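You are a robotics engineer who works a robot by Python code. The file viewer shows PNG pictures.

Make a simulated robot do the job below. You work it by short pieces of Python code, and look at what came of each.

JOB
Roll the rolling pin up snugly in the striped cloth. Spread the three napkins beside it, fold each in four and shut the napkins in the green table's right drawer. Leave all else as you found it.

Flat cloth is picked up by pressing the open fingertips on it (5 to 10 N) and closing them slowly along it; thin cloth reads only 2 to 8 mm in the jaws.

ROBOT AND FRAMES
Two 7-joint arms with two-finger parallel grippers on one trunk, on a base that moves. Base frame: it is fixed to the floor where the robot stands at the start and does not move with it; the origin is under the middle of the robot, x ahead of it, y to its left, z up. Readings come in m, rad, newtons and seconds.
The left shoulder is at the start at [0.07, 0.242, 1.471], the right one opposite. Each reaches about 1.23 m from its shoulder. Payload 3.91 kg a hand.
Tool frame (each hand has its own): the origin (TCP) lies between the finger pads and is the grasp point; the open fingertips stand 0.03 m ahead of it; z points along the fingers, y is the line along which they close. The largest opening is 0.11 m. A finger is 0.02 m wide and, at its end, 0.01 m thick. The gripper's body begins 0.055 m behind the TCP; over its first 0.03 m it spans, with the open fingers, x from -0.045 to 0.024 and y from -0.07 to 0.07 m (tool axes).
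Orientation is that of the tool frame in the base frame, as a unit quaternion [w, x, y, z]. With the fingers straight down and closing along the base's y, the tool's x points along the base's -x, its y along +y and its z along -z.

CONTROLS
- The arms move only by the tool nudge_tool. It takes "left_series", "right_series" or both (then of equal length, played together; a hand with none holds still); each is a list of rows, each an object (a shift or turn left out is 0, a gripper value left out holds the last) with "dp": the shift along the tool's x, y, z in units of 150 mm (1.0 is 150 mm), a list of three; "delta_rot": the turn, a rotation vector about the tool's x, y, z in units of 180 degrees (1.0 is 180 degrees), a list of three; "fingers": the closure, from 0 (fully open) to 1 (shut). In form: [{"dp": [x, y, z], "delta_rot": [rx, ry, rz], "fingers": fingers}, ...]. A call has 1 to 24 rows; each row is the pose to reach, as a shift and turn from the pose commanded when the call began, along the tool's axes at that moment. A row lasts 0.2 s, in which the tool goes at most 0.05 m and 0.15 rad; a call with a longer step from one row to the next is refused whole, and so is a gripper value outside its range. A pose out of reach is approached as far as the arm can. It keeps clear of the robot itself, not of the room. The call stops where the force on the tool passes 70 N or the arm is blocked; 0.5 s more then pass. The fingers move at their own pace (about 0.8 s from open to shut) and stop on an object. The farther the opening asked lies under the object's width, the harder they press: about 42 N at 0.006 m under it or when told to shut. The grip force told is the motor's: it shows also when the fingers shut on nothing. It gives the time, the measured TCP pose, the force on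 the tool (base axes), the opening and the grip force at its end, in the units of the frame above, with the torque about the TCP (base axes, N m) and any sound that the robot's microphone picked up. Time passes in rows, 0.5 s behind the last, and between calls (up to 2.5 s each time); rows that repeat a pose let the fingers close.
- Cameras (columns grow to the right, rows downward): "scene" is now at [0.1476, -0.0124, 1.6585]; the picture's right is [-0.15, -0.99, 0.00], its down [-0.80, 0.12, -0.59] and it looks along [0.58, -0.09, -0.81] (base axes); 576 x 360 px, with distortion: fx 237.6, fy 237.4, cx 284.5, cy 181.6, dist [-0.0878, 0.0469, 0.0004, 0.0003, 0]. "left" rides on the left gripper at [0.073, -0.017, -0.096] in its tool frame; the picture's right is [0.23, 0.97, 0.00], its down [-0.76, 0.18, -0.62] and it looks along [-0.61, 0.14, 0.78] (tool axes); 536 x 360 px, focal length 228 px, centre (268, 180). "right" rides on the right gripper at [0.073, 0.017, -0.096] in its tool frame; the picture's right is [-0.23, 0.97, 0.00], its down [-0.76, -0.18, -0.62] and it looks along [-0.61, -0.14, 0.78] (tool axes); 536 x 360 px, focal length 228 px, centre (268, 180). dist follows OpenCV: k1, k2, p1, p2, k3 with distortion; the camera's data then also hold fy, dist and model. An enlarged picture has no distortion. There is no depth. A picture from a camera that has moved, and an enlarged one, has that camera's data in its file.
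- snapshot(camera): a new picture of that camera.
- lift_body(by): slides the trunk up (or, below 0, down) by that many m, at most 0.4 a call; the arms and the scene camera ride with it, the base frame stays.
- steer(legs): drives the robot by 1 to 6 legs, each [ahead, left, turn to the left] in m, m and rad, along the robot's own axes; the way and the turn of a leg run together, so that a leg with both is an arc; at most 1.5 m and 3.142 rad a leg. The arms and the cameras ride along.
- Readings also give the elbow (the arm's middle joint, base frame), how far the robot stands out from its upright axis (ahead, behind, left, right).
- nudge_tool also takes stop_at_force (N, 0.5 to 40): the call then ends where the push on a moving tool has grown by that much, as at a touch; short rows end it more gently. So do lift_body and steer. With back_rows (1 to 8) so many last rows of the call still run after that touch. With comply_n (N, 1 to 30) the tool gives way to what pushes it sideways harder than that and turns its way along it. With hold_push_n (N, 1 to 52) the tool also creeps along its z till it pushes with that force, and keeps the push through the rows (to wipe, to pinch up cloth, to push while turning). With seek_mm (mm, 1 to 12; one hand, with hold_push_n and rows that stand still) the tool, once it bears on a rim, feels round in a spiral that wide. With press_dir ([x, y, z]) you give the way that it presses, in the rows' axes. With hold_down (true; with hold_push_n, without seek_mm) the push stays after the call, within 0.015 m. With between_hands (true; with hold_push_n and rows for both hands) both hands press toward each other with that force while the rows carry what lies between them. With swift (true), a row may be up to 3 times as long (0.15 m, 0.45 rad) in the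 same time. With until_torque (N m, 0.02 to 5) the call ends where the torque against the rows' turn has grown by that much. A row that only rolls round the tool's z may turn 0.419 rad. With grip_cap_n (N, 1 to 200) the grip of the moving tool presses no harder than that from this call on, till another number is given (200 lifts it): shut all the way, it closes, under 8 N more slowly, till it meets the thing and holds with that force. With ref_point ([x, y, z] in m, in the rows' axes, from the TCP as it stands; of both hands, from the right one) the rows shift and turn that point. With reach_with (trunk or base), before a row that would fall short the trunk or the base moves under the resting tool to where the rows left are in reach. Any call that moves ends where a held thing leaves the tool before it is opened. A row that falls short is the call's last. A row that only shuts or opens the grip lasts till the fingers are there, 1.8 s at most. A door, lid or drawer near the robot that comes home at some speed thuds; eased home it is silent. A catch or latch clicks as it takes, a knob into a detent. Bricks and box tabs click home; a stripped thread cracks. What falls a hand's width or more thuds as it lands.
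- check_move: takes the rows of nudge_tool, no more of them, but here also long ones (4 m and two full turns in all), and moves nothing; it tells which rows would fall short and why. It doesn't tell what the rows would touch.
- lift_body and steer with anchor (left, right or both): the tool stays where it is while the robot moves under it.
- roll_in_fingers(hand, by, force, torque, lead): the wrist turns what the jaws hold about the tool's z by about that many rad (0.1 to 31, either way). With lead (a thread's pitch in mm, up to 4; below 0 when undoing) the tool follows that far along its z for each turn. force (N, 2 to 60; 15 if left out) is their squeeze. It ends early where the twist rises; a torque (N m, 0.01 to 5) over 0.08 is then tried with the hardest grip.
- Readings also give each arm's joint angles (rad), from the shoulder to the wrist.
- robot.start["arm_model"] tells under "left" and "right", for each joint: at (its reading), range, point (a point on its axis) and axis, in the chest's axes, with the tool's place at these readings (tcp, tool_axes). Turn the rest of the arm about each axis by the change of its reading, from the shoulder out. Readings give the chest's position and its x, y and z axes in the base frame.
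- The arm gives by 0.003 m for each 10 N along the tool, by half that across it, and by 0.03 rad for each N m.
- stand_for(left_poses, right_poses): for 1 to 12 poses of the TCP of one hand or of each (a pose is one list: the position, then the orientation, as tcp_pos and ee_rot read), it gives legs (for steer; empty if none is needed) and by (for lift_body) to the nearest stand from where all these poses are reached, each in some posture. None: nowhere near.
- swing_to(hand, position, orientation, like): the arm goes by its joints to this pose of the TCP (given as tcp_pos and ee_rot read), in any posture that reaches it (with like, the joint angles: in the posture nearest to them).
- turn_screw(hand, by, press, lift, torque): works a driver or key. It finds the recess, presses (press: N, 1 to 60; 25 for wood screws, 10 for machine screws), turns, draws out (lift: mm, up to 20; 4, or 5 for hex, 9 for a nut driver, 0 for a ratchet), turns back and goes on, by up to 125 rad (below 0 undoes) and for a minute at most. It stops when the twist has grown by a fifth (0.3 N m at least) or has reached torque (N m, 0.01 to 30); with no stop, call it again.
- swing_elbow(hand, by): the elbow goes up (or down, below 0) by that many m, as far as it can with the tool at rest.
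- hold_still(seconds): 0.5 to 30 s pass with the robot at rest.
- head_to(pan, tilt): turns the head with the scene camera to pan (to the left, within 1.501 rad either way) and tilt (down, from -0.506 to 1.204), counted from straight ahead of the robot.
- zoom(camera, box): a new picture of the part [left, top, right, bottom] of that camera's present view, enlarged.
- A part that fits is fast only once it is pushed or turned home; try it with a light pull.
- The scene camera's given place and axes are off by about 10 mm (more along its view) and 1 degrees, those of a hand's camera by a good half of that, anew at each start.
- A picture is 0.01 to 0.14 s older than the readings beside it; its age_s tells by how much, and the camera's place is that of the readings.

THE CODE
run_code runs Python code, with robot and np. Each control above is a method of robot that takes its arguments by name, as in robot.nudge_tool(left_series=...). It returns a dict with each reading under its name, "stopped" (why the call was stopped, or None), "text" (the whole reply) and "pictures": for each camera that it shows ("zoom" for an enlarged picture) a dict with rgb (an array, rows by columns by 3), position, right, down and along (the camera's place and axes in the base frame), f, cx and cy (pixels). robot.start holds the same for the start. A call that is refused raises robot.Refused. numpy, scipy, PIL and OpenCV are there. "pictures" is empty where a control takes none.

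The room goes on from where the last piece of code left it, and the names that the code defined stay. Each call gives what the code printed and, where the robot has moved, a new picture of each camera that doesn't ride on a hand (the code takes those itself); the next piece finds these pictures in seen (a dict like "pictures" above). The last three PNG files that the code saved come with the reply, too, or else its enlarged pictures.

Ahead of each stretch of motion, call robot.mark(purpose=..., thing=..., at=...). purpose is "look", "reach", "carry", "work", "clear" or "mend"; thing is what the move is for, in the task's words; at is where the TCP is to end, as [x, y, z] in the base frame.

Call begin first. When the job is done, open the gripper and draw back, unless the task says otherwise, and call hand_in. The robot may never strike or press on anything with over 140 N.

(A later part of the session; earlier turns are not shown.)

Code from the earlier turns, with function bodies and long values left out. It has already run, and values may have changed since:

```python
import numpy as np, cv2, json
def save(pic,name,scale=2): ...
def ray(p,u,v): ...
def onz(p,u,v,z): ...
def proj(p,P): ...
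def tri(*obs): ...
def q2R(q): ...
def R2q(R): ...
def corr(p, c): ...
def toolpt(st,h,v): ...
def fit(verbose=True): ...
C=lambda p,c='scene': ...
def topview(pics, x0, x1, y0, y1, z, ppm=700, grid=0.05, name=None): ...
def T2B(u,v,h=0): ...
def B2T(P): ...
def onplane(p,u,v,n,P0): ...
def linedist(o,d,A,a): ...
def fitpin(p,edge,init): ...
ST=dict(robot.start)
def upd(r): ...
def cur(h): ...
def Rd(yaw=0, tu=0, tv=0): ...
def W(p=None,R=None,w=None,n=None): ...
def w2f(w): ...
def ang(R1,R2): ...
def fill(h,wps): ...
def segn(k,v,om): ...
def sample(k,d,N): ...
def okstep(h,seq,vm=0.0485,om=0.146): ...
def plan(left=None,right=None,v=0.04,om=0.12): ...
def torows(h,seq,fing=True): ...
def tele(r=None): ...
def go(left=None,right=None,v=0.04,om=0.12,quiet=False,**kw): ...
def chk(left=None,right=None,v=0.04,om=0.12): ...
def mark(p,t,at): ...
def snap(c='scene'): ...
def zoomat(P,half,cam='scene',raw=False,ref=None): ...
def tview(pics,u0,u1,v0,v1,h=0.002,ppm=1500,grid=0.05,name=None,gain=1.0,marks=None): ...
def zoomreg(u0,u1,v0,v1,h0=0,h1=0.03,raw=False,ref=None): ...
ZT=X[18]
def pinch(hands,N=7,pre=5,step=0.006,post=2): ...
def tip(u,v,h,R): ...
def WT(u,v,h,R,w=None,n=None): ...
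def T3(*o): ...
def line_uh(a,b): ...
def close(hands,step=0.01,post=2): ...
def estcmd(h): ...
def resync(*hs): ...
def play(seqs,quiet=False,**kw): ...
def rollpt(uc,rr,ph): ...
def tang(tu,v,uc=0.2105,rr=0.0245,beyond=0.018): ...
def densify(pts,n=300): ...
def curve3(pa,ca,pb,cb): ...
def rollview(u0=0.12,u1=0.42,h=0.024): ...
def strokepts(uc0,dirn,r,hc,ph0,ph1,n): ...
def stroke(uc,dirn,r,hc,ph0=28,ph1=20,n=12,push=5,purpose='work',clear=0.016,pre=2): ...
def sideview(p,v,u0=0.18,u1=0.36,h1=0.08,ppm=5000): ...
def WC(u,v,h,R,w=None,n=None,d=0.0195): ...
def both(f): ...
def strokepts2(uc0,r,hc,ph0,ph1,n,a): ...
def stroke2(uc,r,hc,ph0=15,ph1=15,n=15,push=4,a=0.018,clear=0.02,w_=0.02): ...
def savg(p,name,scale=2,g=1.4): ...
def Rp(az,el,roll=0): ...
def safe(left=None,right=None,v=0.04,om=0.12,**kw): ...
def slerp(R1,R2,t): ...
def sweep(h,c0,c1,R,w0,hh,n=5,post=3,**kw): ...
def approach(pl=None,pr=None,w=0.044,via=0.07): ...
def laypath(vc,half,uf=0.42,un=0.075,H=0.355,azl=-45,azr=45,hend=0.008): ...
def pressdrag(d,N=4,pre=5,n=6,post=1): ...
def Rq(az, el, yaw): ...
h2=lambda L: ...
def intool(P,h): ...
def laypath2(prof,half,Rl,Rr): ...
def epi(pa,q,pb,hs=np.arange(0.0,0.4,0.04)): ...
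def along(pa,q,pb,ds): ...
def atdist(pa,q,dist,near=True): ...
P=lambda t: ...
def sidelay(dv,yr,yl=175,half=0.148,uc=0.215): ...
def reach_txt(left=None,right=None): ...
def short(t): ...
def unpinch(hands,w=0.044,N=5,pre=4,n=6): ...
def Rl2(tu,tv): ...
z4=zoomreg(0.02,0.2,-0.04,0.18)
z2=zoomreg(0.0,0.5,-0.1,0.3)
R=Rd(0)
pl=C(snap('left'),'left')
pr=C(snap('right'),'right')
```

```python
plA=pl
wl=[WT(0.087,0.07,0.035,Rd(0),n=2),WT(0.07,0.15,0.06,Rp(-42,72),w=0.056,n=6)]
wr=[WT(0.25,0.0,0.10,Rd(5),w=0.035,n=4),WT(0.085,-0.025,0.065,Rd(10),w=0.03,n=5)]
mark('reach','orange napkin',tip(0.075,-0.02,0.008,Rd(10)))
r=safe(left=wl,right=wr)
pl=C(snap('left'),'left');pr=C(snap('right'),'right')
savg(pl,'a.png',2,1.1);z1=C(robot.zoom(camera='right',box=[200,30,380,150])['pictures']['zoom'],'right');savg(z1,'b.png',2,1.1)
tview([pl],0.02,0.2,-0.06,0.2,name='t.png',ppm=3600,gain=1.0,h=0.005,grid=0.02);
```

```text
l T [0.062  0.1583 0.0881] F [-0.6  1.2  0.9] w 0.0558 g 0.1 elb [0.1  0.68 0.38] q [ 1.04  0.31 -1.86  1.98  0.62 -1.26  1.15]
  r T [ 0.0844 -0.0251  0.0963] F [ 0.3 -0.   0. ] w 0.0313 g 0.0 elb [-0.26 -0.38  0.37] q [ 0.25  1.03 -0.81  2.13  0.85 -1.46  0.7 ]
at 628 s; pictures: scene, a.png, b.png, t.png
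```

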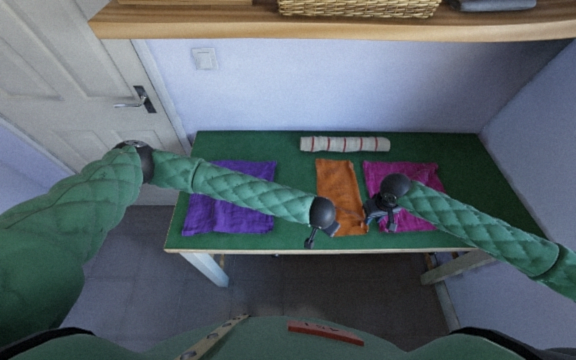

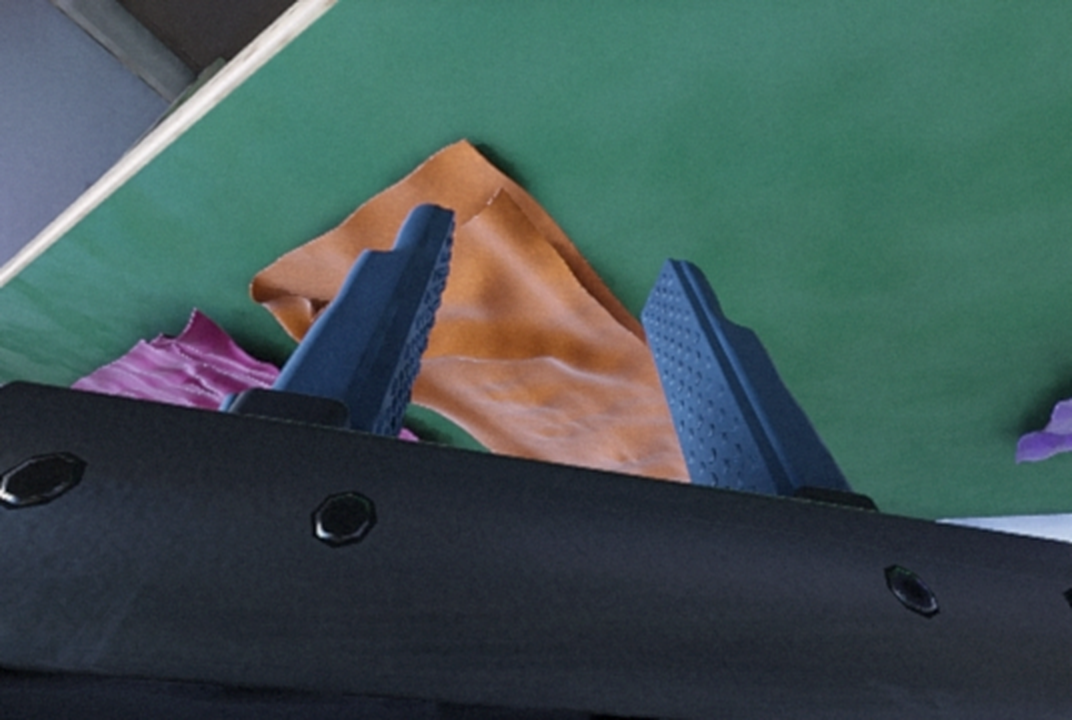

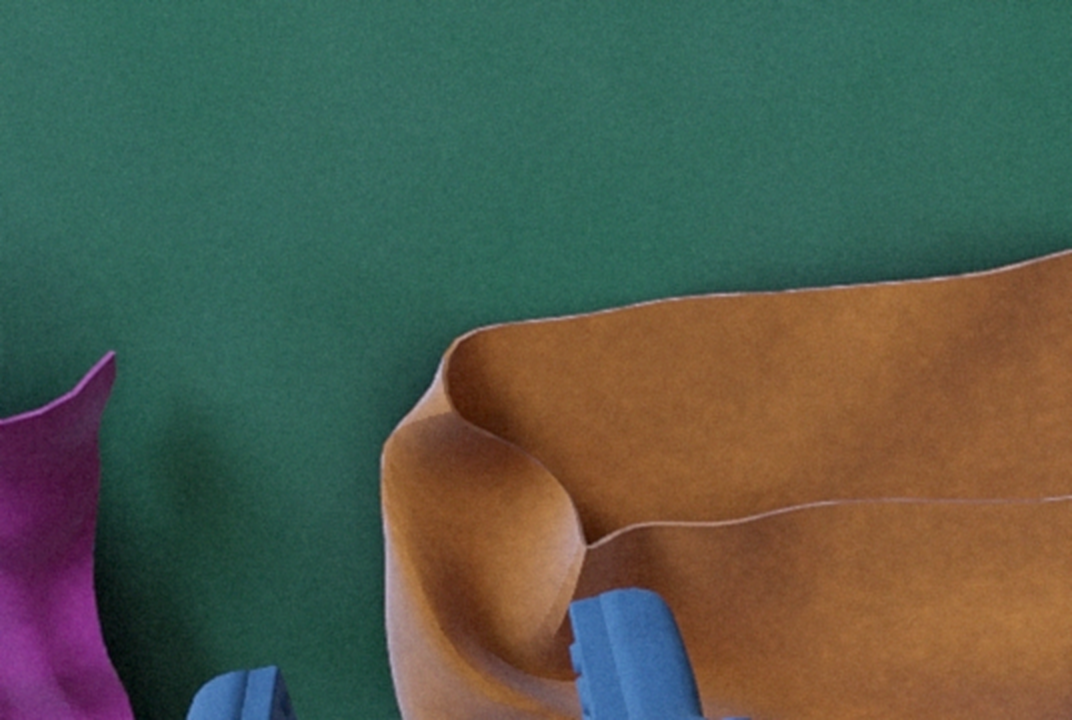

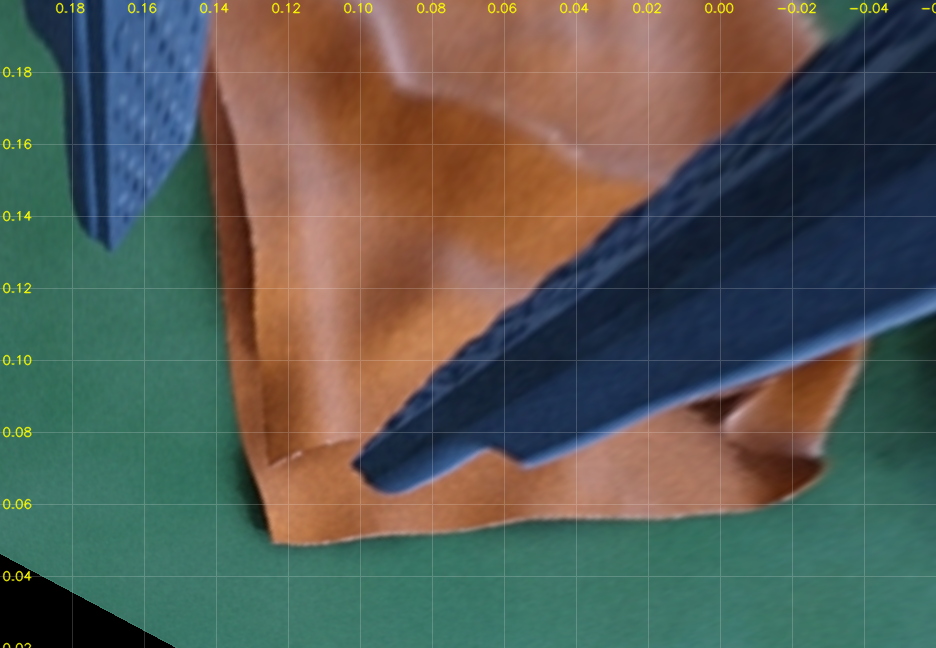

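```python
curve3(z1,h2([(500,324),(455,345),(443,385),(462,418),(540,460),(575,510),(586,546),(640,523)]),plA,h2([(300,92),(240,82),(190,77),(165,90),(157,108),(170,130),(220,152),(260,180),(272,205),(263,235),(300,228),(380,243)]))
for q in[(385,450),(385,560),(400,700)]:
    print(q,[np.round(B2T(onz(z1,q[0]/2,q[1]/2,ZT+h))[:2],3) for h in(0.008,0.02)])
```

```text
[500. 324.] [array([ 0.063, -0.014, -0.003])]
[455. 345.] [array([ 0.064, -0.021,  0.003])]
[443. 385.] [array([ 0.067, -0.023,  0.008])]
[462. 418.] [array([ 0.071, -0.02 ,  0.011])]
[540. 460.] [array([ 0.082, -0.009,  0.   ])]
[575. 510.] [array([ 0.088, -0.004,  0.005])]
[586. 546.] [array([ 0.09 , -0.003,  0.012]), array([ 0.091, -0.003,  0.01 ]), array([ 0.12 ,  0.004, -0.053])]
[640. 523.] [array([0.083, 0.003, 0.022]), array([0.087, 0.004, 0.014])]
(385, 450) [array([ 0.076, -0.031]), array([ 0.071, -0.031])]
(385, 560) [array([ 0.093, -0.033]), array([ 0.087, -0.032])]
(400, 700) [array([ 0.117, -0.032]), array([ 0.11 , -0.032])]
at 628 s; pictures: none, as the robot has not moved
```

```python
R=Rd(8)
r=safe(right=[WT(0.083,-0.022,0.025,R,n=2.5),WT(0.083,-0.022,0.005,R,n=2)],quiet=True)
r=pinch(['right'],N=5,pre=3)
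assert ST['right_gripper_width']>0.001
R=Rp(-40,82)
wl=[WT(0.072,0.125,0.04,Rp(-41,78),n=4),WT(0.078,0.102,0.022,R,n=2.5),WT(0.078,0.102,0.007,R,n=2)]
wr=[WT(0.083,-0.023,0.012,Rq(75,68,14),n=4),WT(0.083,-0.024,0.014,Rq(75,58,18),n=2.5),WT(0.083,-0.024,0.014,Rq(75,58,18),n=2)]
mark('reach','orange napkin',wl[-1]['p'])
r=safe(left=wl,right=wr,quiet=True)
r=pinch(['left'],N=7,pre=4,step=0.0055)
pl=C(snap('left'),'left');savg(pl,'a.png',2,1.1)
z4=zoomreg(0.02,0.25,-0.06,0.18);savg(z4,'z.png',2,1.1)
```

```text
l T [0.062  0.1579 0.0881] F [-0.7  1.1  1. ] w 0.0558 g 0.1 elb [0.1  0.68 0.38] q [ 1.04  0.31 -1.86  1.98  0.62 -1.26  1.14]
  r T [ 0.0828 -0.0236  0.0325] F [-0.1 -1.1  4.3] w 0.0022 g 39.6 elb [-0.27 -0.37  0.34] q [ 0.21  0.98 -0.84  2.03  0.78 -1.39  0.71]
  l T [0.0765 0.1023 0.0327] F [-0.7  2.   8.1] w 0.0018 g 42.0 elb [0.1  0.61 0.35] q [ 1.    0.17 -1.84  1.74  0.81 -1.28  1.06]
  r T [ 0.0794 -0.0396  0.0396] F [ 0.4 -0.1 -0.3] w 0.0022 g 39.8 elb [-0.32 -0.41  0.4 ] q [ 0.04  1.13 -0.72  1.98  1.28 -0.78  0.16]
at 647 s; pictures: scene, a.png, z.png
```

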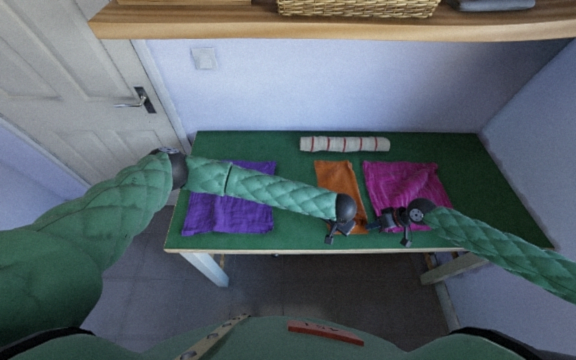

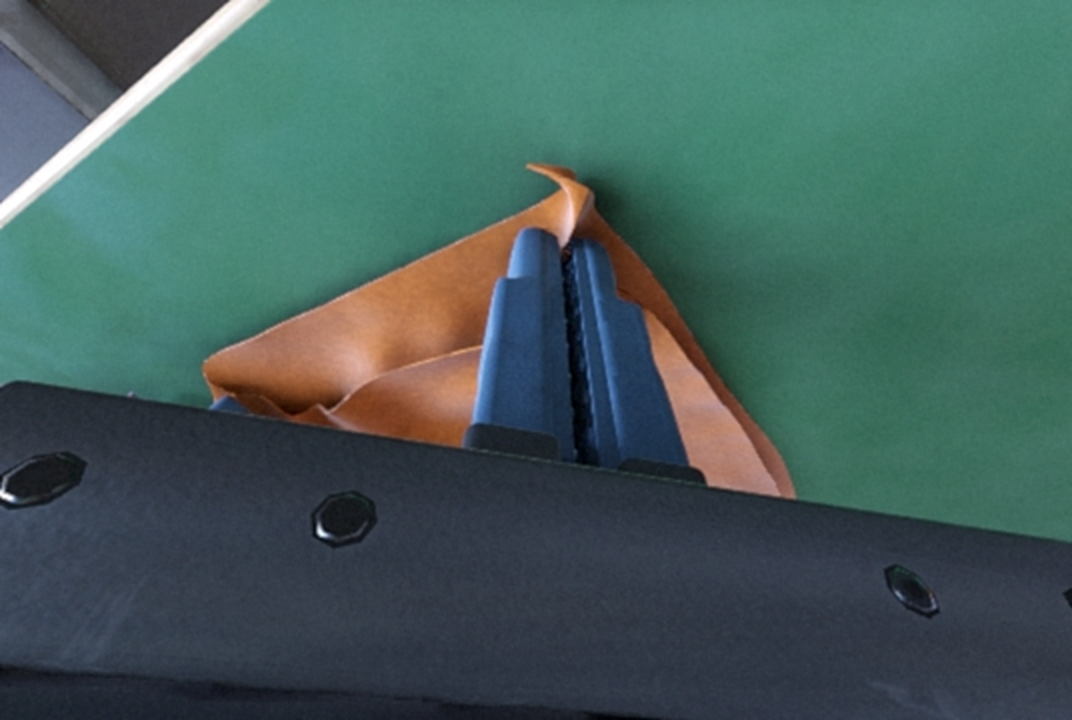

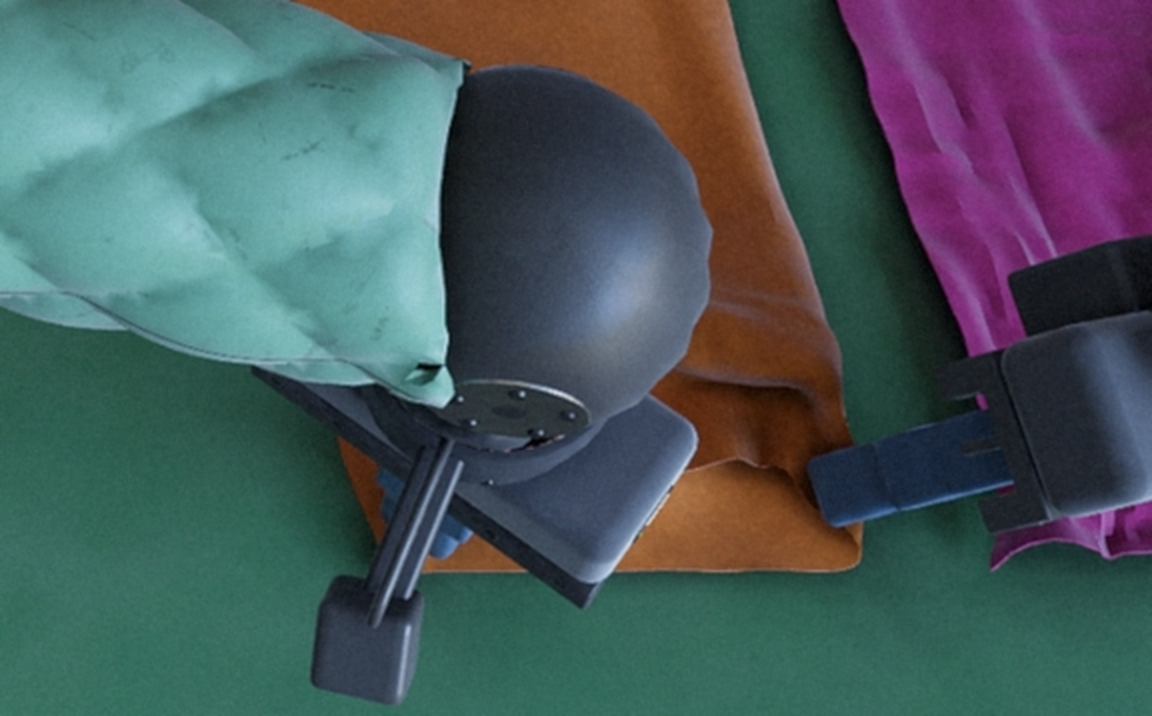

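```python
resync()
wl=[WT(0.082,0.103,0.035,Rq(-50,74,-42),n=3),WT(0.11,0.112,0.12,Rq(-62,62,-42),n=5)]
wr=[WT(0.085,-0.024,0.04,Rq(75,58,18),n=3),WT(0.11,-0.02,0.12,Rq(68,58,22),n=5)]
mark('work','orange napkin',wl[-1]['p'])
r=safe(left=wl,right=wr)
pl=C(snap('left'),'left');pr=C(snap('right'),'right')
im=np.hstack([pl['rgb'],pr['rgb']]);savg({'rgb':im},'h.png',1.5,1.2)
z4=zoomreg(0.05,0.4,-0.06,0.18,0,0.13);savg(z4,'z.png',2,1.1)
```

```text
l T [0.1031 0.1257 0.1473] F [-0.7 -1.9  1.2] w 0.0018 g 42.1 elb [0.1  0.7  0.39] q [ 1.05  0.35 -1.74  2.    0.64 -1.09  1.09]
  r T [ 0.1046 -0.0333  0.1464] F [ 0.7  3.  -0.4] w 0.0022 g 39.6 elb [-0.31 -0.43  0.45] q [ 0.1   1.22 -0.66  2.13  1.26 -0.84  0.24]
at 650 s; pictures: scene, h.png, z.png
```

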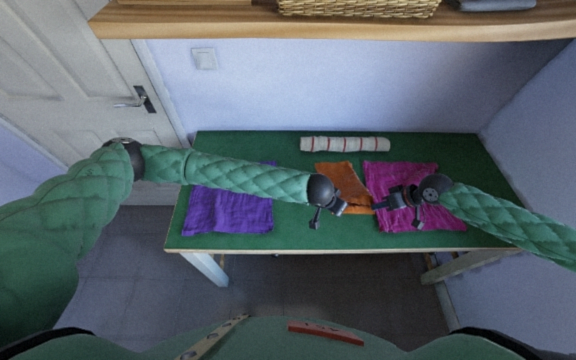

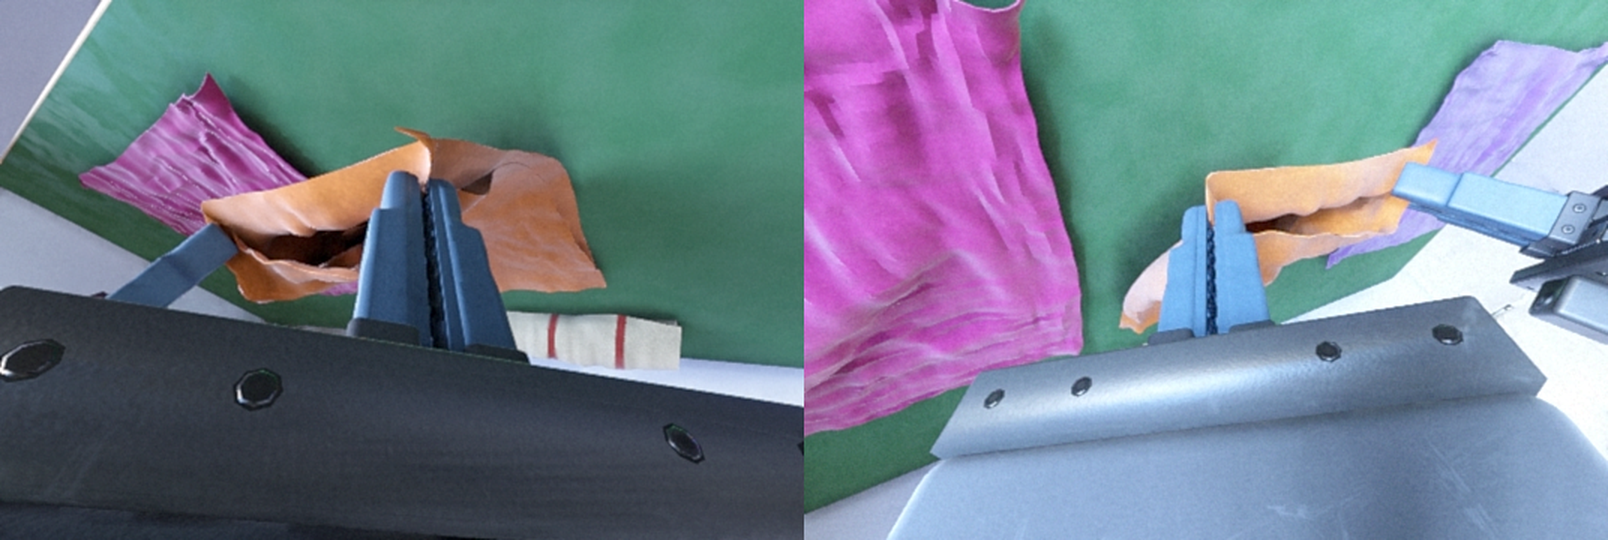

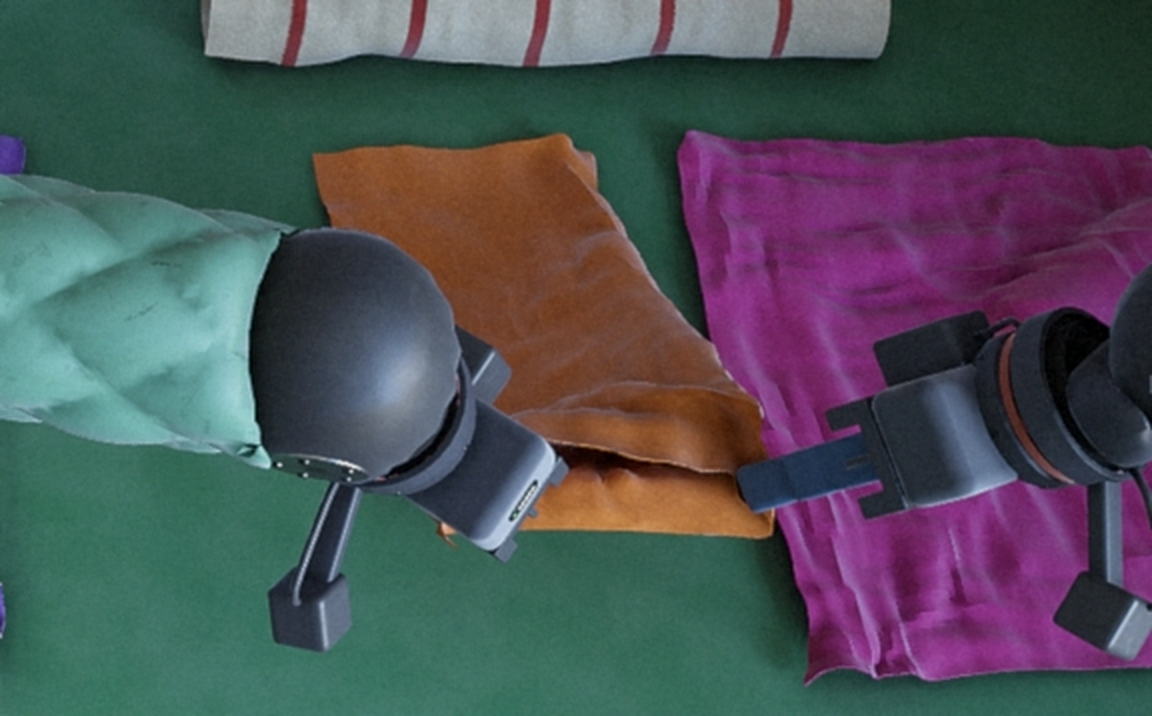

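```python
def zlay(prof,vl,vr,Rl,Rr):
    return [WT(u,vl,h,Rl(el),n=n) for u,h,el,n in prof],[WT(u,vr,h,Rr(el),n=n) for u,h,el,n in prof]
RL=lambda el:Rq(-68,el,-42);RR=lambda el:Rq(70,el,24)
prof=[(0.135,0.26,54,4),(0.115,0.365,48,4),(0.112,0.345,48,2.5),(0.19,0.265,52,4),(0.285,0.18,56,4),(0.292,0.158,58,2),(0.235,0.135,60,3),(0.18,0.095,62,3)]
wl,wr=zlay(prof,0.118,-0.011,RL,RR)
chk(wl,wr)
mark('work','orange napkin',wl[-1]['p'])
r=safe(left=wl[:2],right=wr[:2])
pl=C(snap('left'),'left');pr=C(snap('right'),'right')
im=np.hstack([pl['rgb'],pr['rgb']]);savg({'rgb':im},'h.png',1.5,1.2)
z4=zoomreg(0.05,0.2,-0.06,0.18,0,0.38);savg(z4,'z.png',2,1.1)
```

```text
27 rows; every row is in reach
  l T [0.1056 0.1364 0.387 ] F [-0.7  0.9  1.3] w 0.0018 g 41.8 elb [0.12 0.75 0.49] q [ 1.23  0.45 -1.52  2.26  0.81 -1.1   1.15]
  r T [ 0.1072 -0.0288  0.3868] F [ 0.3  0.1 -0.2] w 0.0022 g 39.5 elb [-0.32 -0.47  0.61] q [ 0.2   1.5  -0.44  2.34  1.73 -0.8   0.2 ]
at 653 s; pictures: scene, h.png, z.png
```

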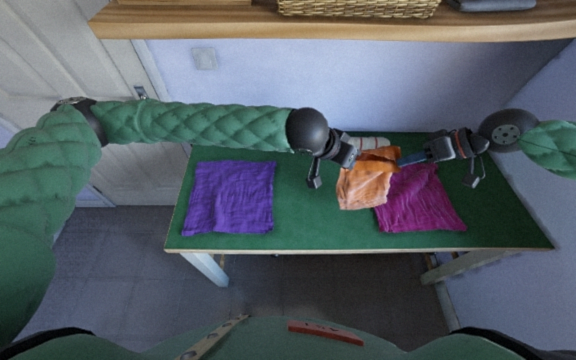

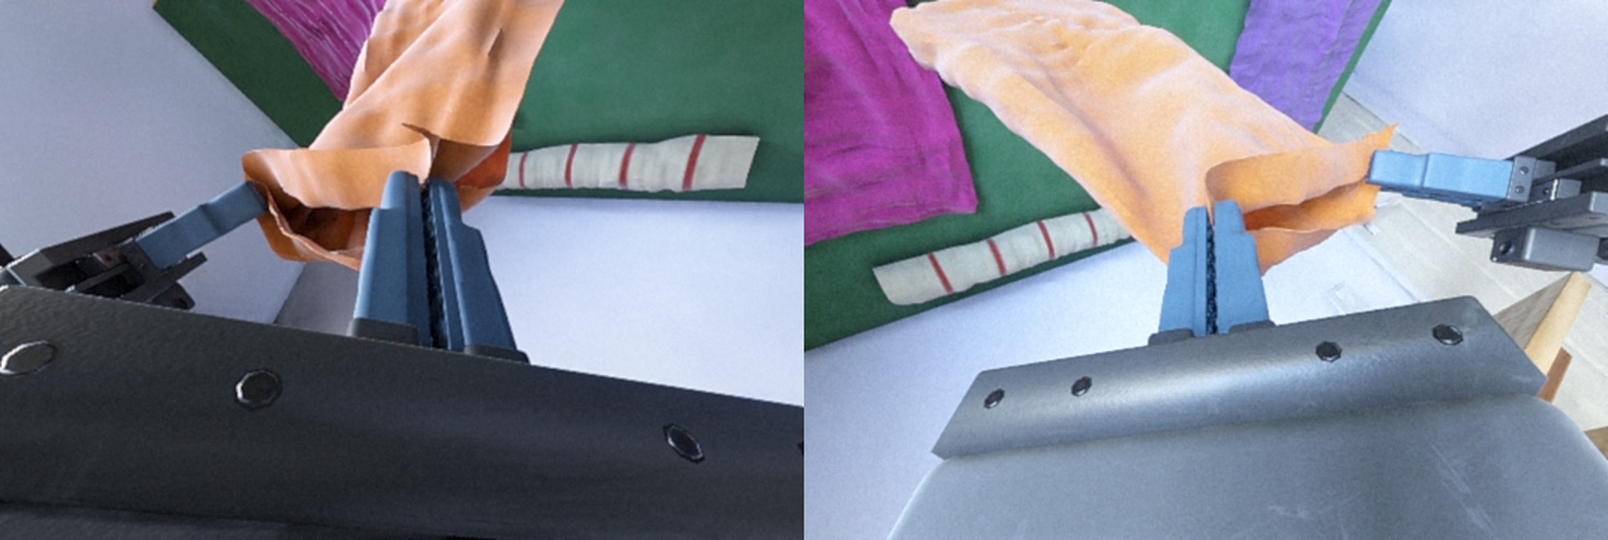

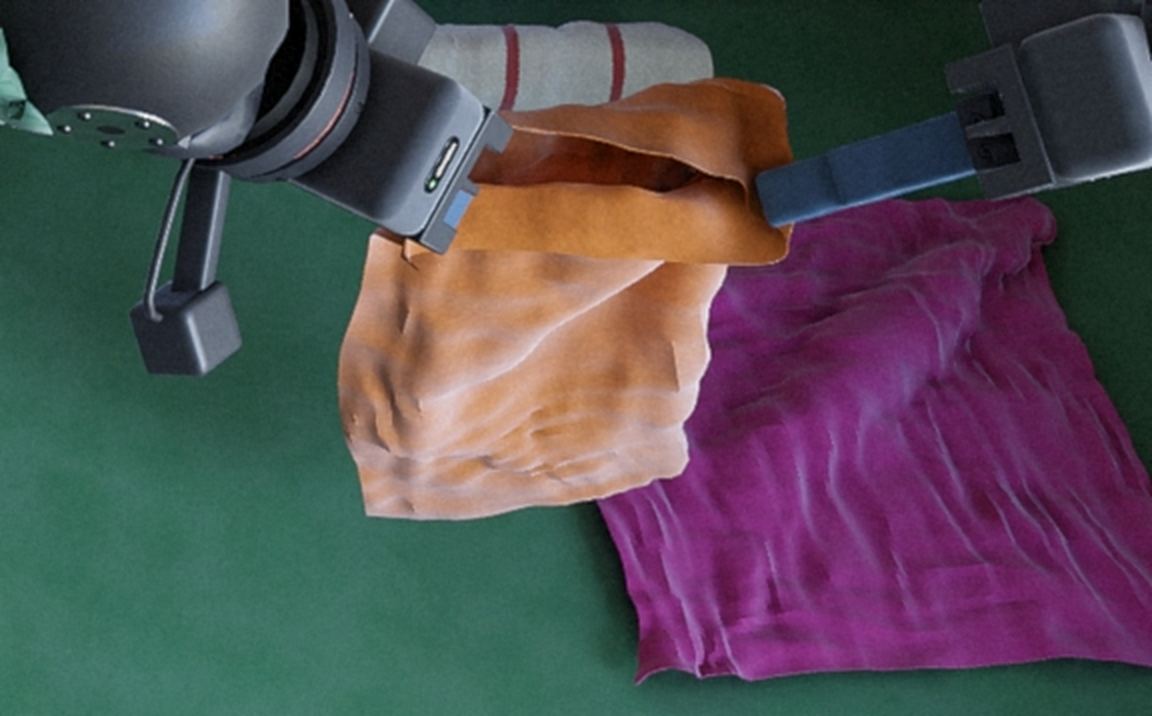

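```python
pr=C(snap('right'),'right');savg(pr,'a.png',2,1.0)
z4=zoomreg(0.05,0.2,-0.06,0.18,0,0.38);savg(z4,'z.png',2,1.1)
tview([z4],0.05,0.3,-0.15,0.2,name='t.png',ppm=2400,h=0.04);
```

```text
at 653 s; pictures: a.png, z.png, t.png
```

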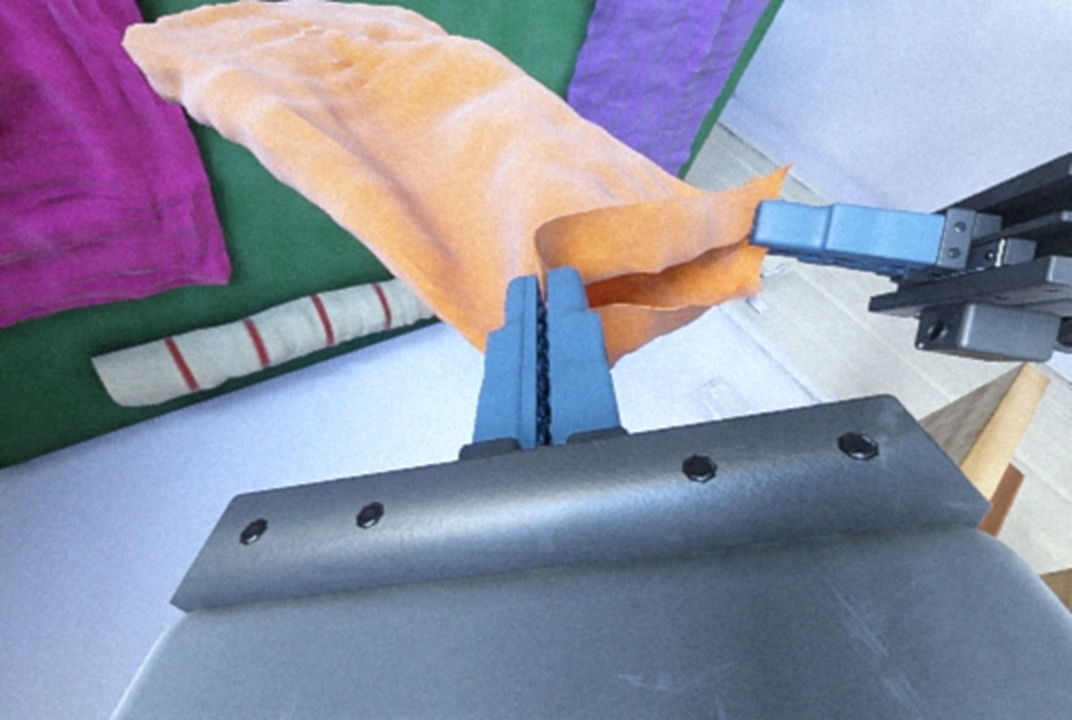

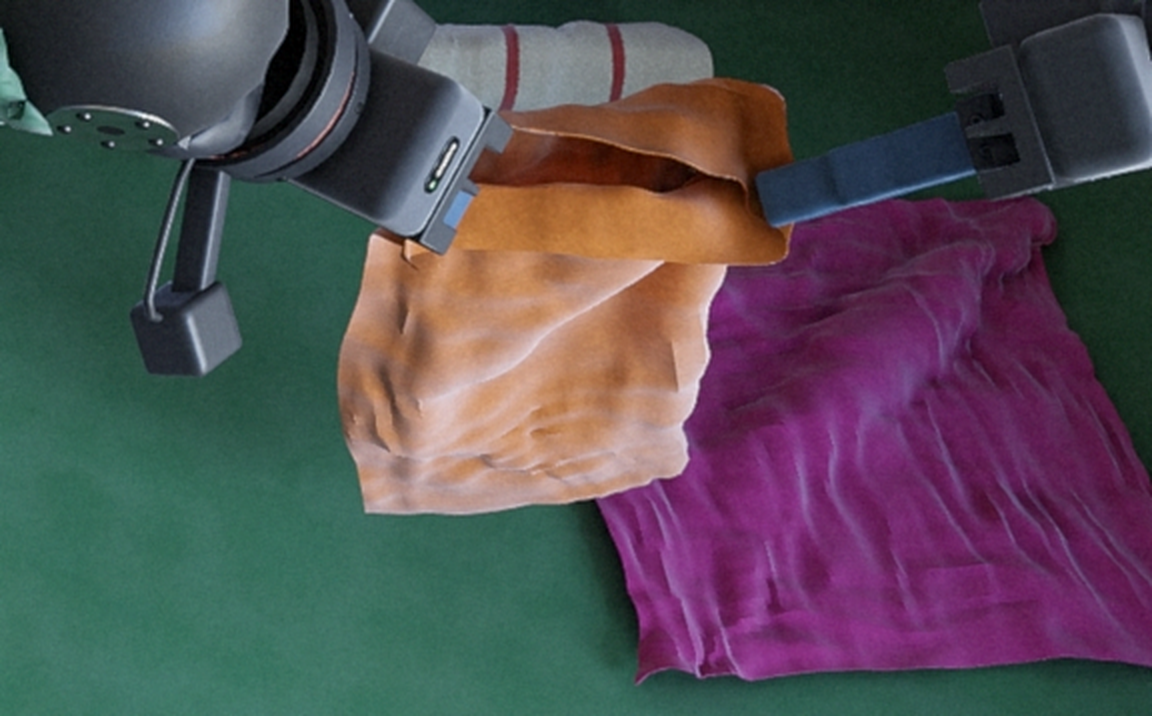

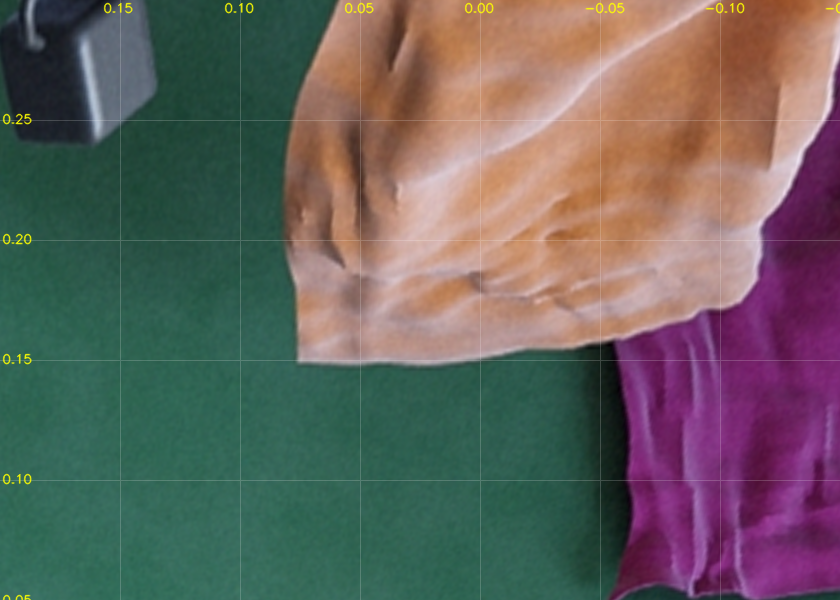

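```python
print('BR',T3((pr,124/2,35/2),(z4,686/2,470/2)))
for q in[(240,2),(320,0),(400,8),(450,37)]:
    print(q,T3((pr,q[0]/2,q[1]/2),(z4,367/2,513/2)))
```

```text
BR (array([ 0.1477, -0.0853,  0.0932]), [0.0012, 0.0012])
(240, 2) (array([ 0.2216,  0.0261, -0.1261]), [0.0122, 0.0122])
(320, 0) (array([ 0.1711,  0.0584, -0.0153]), [0.0054, 0.0054])
(400, 8) (array([0.1361, 0.0826, 0.0683]), [0.0024, 0.0024])
(450, 37) (array([0.1249, 0.0946, 0.1124]), [0.0129, 0.0129])
at 653 s; pictures: none, as the robot has not moved
```

```python
P1=[(0.095,0.045,0.35,50,100,4),(0.09,0.05,0.305,52,105,2.5),(0.175,0.042,0.235,55,105,4),(0.275,0.03,0.172,58,100,4),(0.315,0.025,0.155,58,95,2.5)]
wl=[WT(u,0.118+dv,h,Rq(-az,el,-42),n=n) for u,dv,h,el,az,n in P1];wr=[WT(u,-0.011+dv,h,Rq(az,el,22),n=n) for u,dv,h,el,az,n in P1]
mark('work','orange napkin',wl[-1]['p'])
r=safe(left=wl,right=wr)
pl=C(snap('left'),'left');pr=C(snap('right'),'right')
im=np.hstack([pl['rgb'],pr['rgb']]);savg({'rgb':im},'h.png',1.5,1.2)
z4=zoomreg(0.05,0.4,-0.08,0.22,0,0.1);savg(z4,'z.png',2,1.1);tview([z4],0.05,0.4,-0.1,0.25,name='t.png',ppm=2400,h=0.005);
```

```text
l T [0.3176 0.1593 0.1811] F [-0.9 -1.2  1.5] w 0.0018 g 42.0 elb [0.12 0.72 0.44] q [ 1.15  0.38 -1.58  1.57  1.45 -0.91  0.39]
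  r T [ 0.3165 -0.0026  0.1785] F [ 0.3  2.  -0.5] w 0.0022 g 39.4 elb [-0.13 -0.32  0.35] q [ 0.57  0.85 -0.73  1.67  1.49 -1.37  0.1 ]
at 657 s; pictures: scene, h.png, z.png, t.png
```

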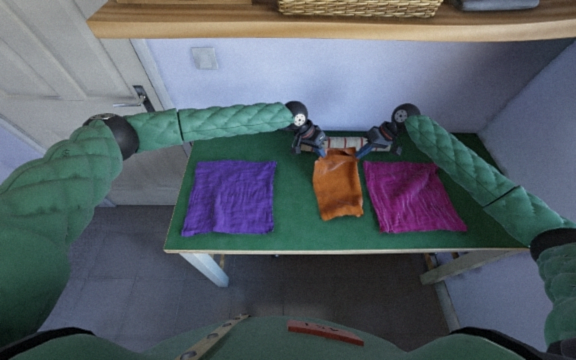

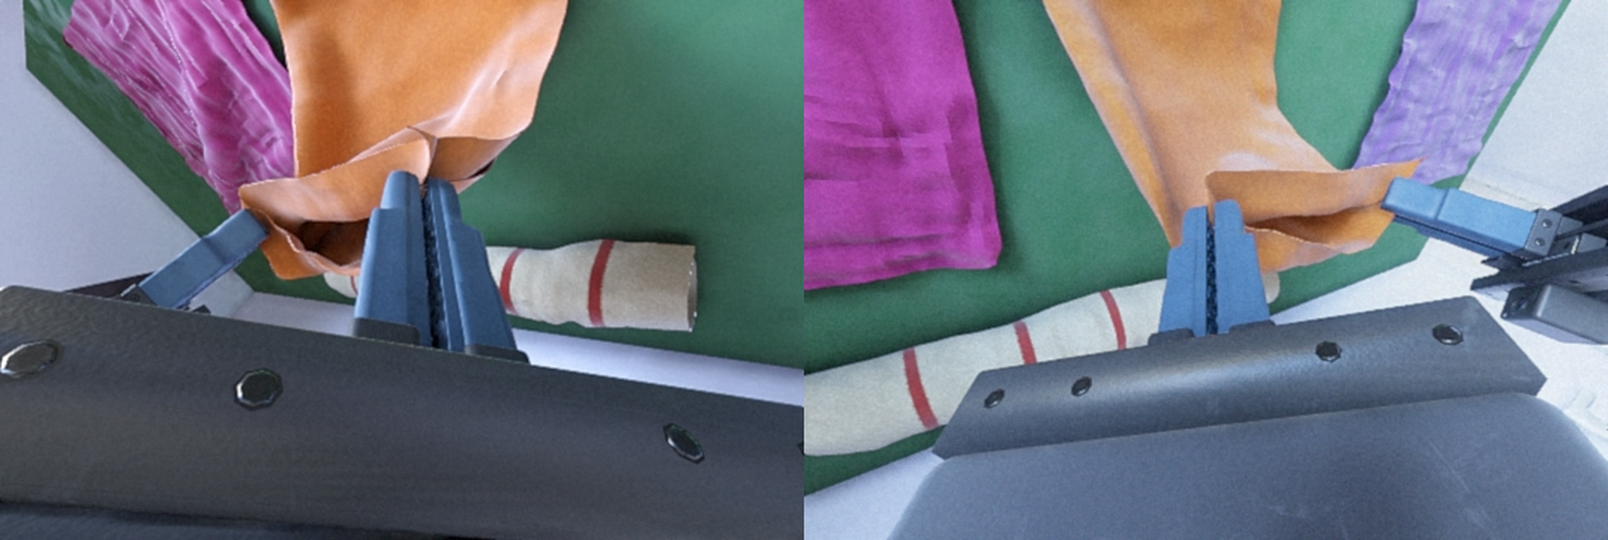

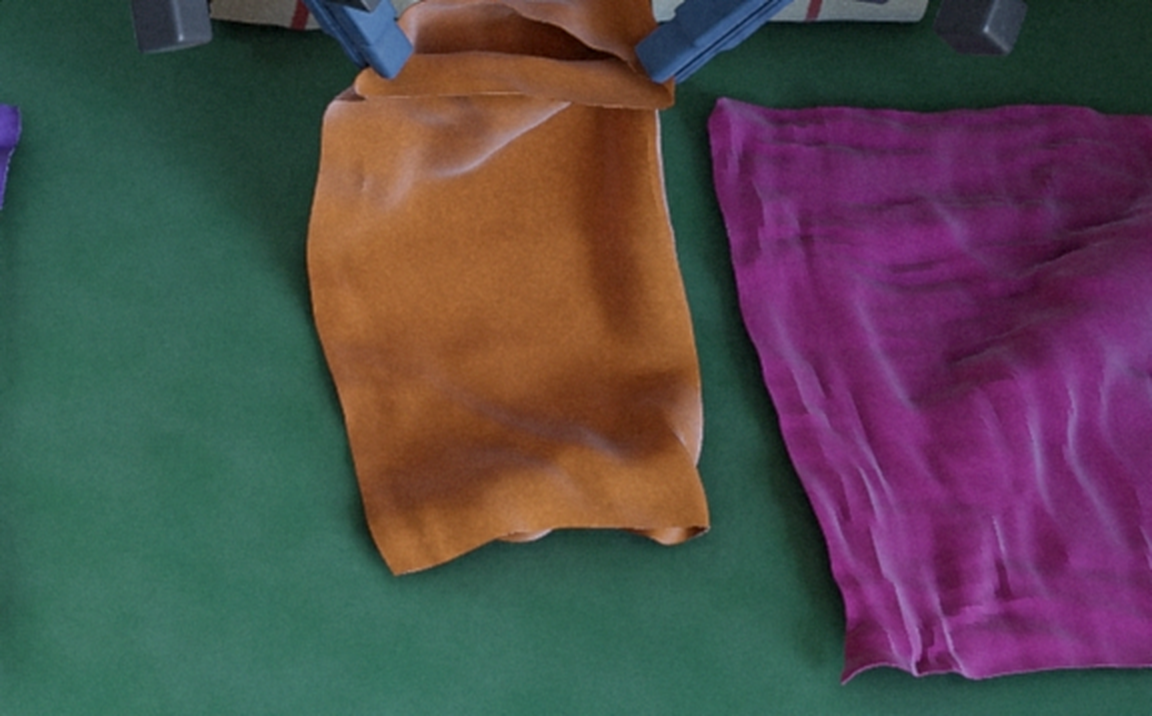

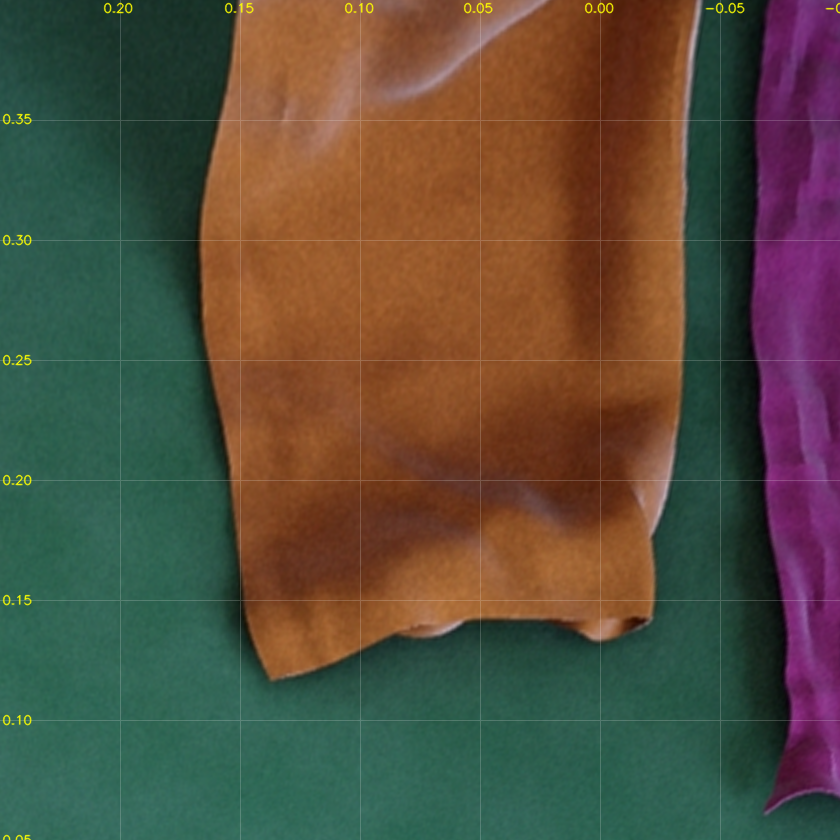

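```python
tele()
s=snap(); savg(s,'a.png',2,1.2)
z=zoomreg(0.05,0.42,-0.12,0.28,0,0.2); savg(z,'b.png',1.5,1.3)
pl=snap('left');pr=snap('right')
im=np.concatenate([np.asarray(pl['rgb']),np.asarray(pr['rgb'])],1); savg({'rgb':im},'c.png',1.5,1.3)
```

```text
l T [0.3176 0.1593 0.1811] F [-0.9 -1.2  1.5] w 0.0018 g 42.0 elb [0.12 0.72 0.44] q [ 1.15  0.38 -1.58  1.57  1.45 -0.91  0.39]
  r T [ 0.3165 -0.0026  0.1785] F [ 0.3  2.  -0.5] w 0.0022 g 39.4 elb [-0.13 -0.32  0.35] q [ 0.57  0.85 -0.73  1.67  1.49 -1.37  0.1 ]
at 657 s; pictures: a.png, b.png, c.png
```

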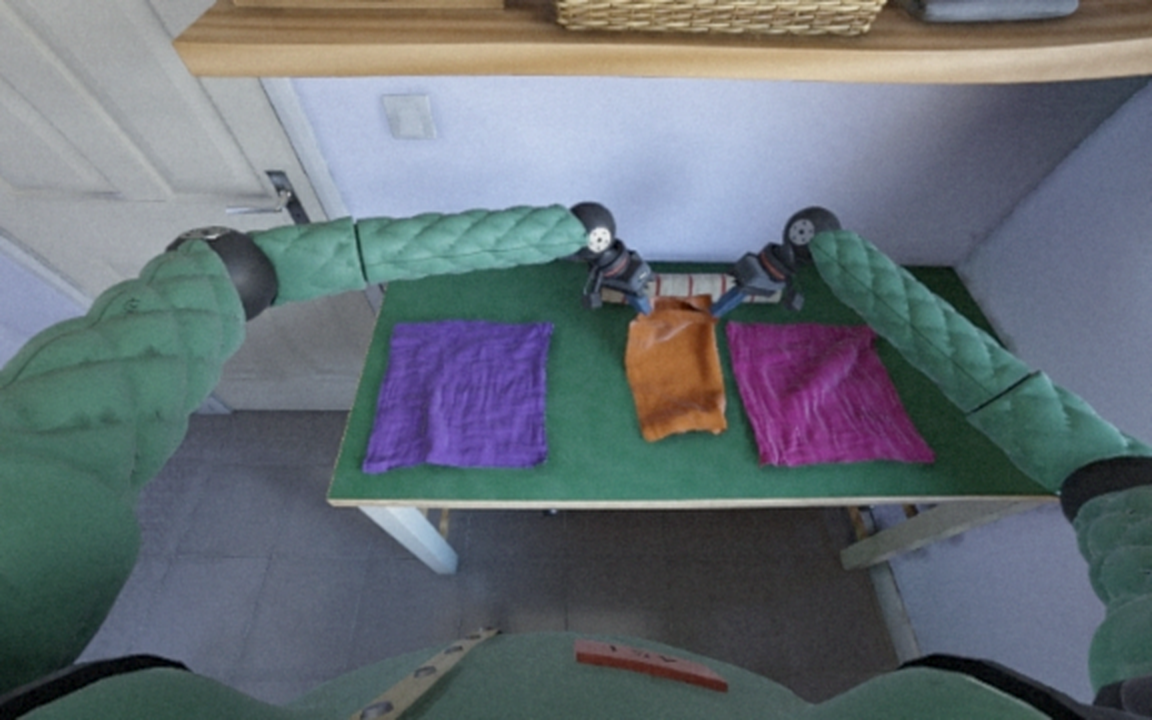

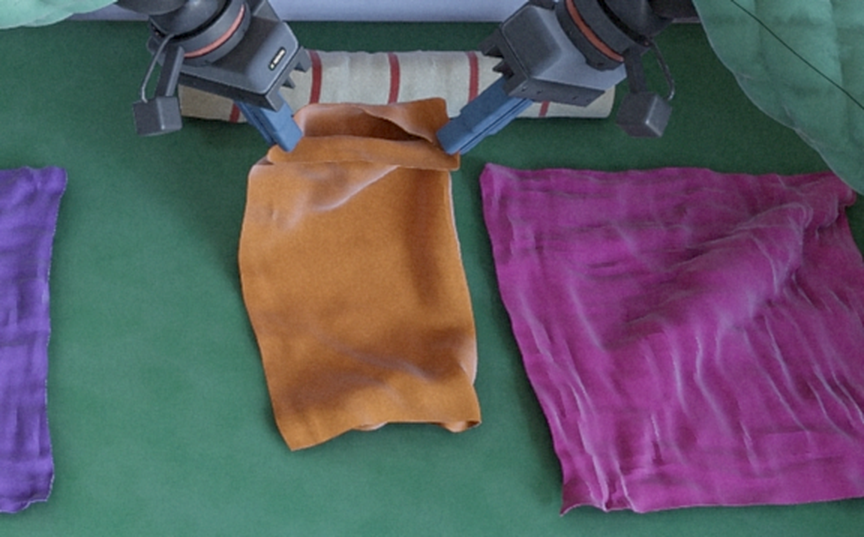

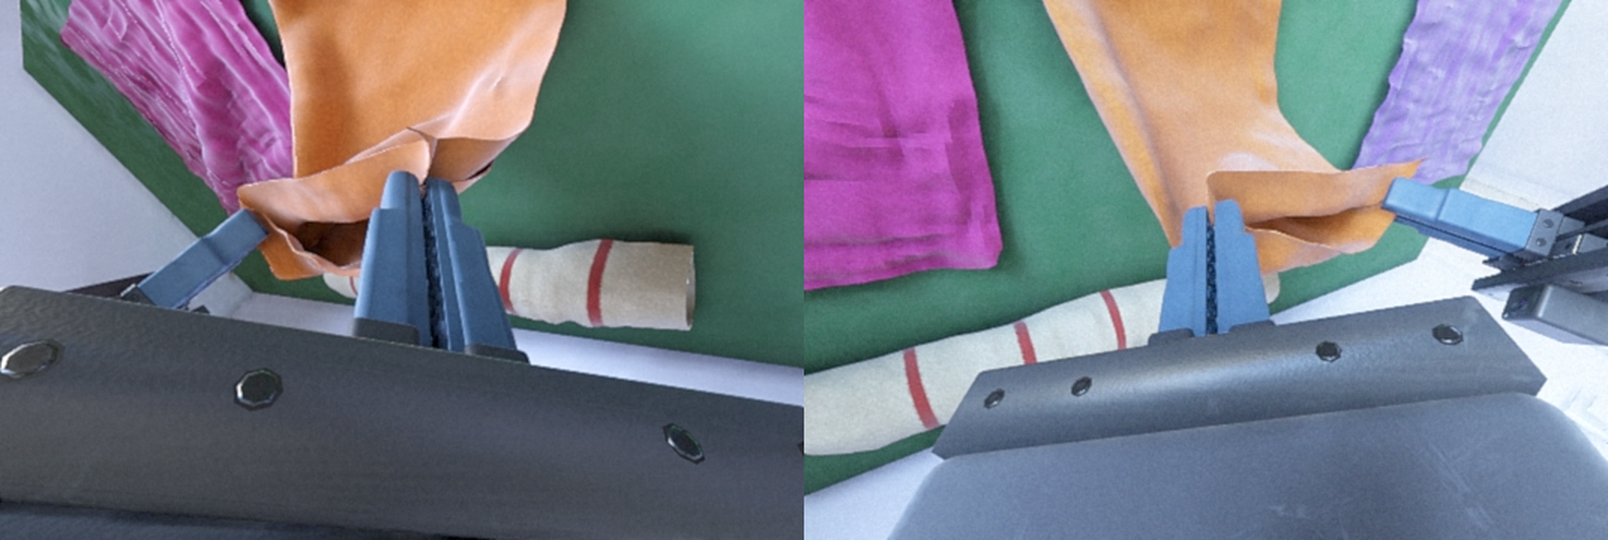

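```python
Rl1=Rq(-85,58,-42);Rr1=Rq(85,58,22);Rl2=Rq(-72,60,-42);Rr2=Rq(72,60,22)
wl=[WT(0.255,0.135,0.135,Rl1,n=3),WT(0.195,0.126,0.092,Rl2,n=3),WT(0.158,0.120,0.045,Rl2,n=3)]
wr=[WT(0.258,0.005,0.135,Rr1,n=3),WT(0.202,-0.005,0.092,Rr2,n=3),WT(0.166,-0.011,0.045,Rr2,n=3)]
mark('work','orange napkin',tip(0.158,0.12,0.045,Rl2))
safe(left=wl,right=wr)
z=zoomreg(0.05,0.42,-0.12,0.28,0,0.1); savg(z,'b.png',1.5,1.3)
pl=snap('left');pr=snap('right')
im=np.concatenate([np.asarray(pl['rgb']),np.asarray(pr['rgb'])],1); savg({'rgb':im},'c.png',1.5,1.3)
```

```text
l T [0.1529 0.1332 0.071 ] F [-0.5 -0.3  1.4] w 0.0018 g 42.0 elb [0.07 0.71 0.36] q [ 0.97  0.37 -1.72  1.81  0.73 -0.88  0.9 ]
  r T [ 0.1618 -0.0255  0.0715] F [0.4 1.3 0. ] w 0.0022 g 39.6 elb [-0.27 -0.39  0.37] q [ 0.2   1.04 -0.71  1.92  1.25 -0.95  0.12]
at 660 s; pictures: scene, b.png, c.png
```

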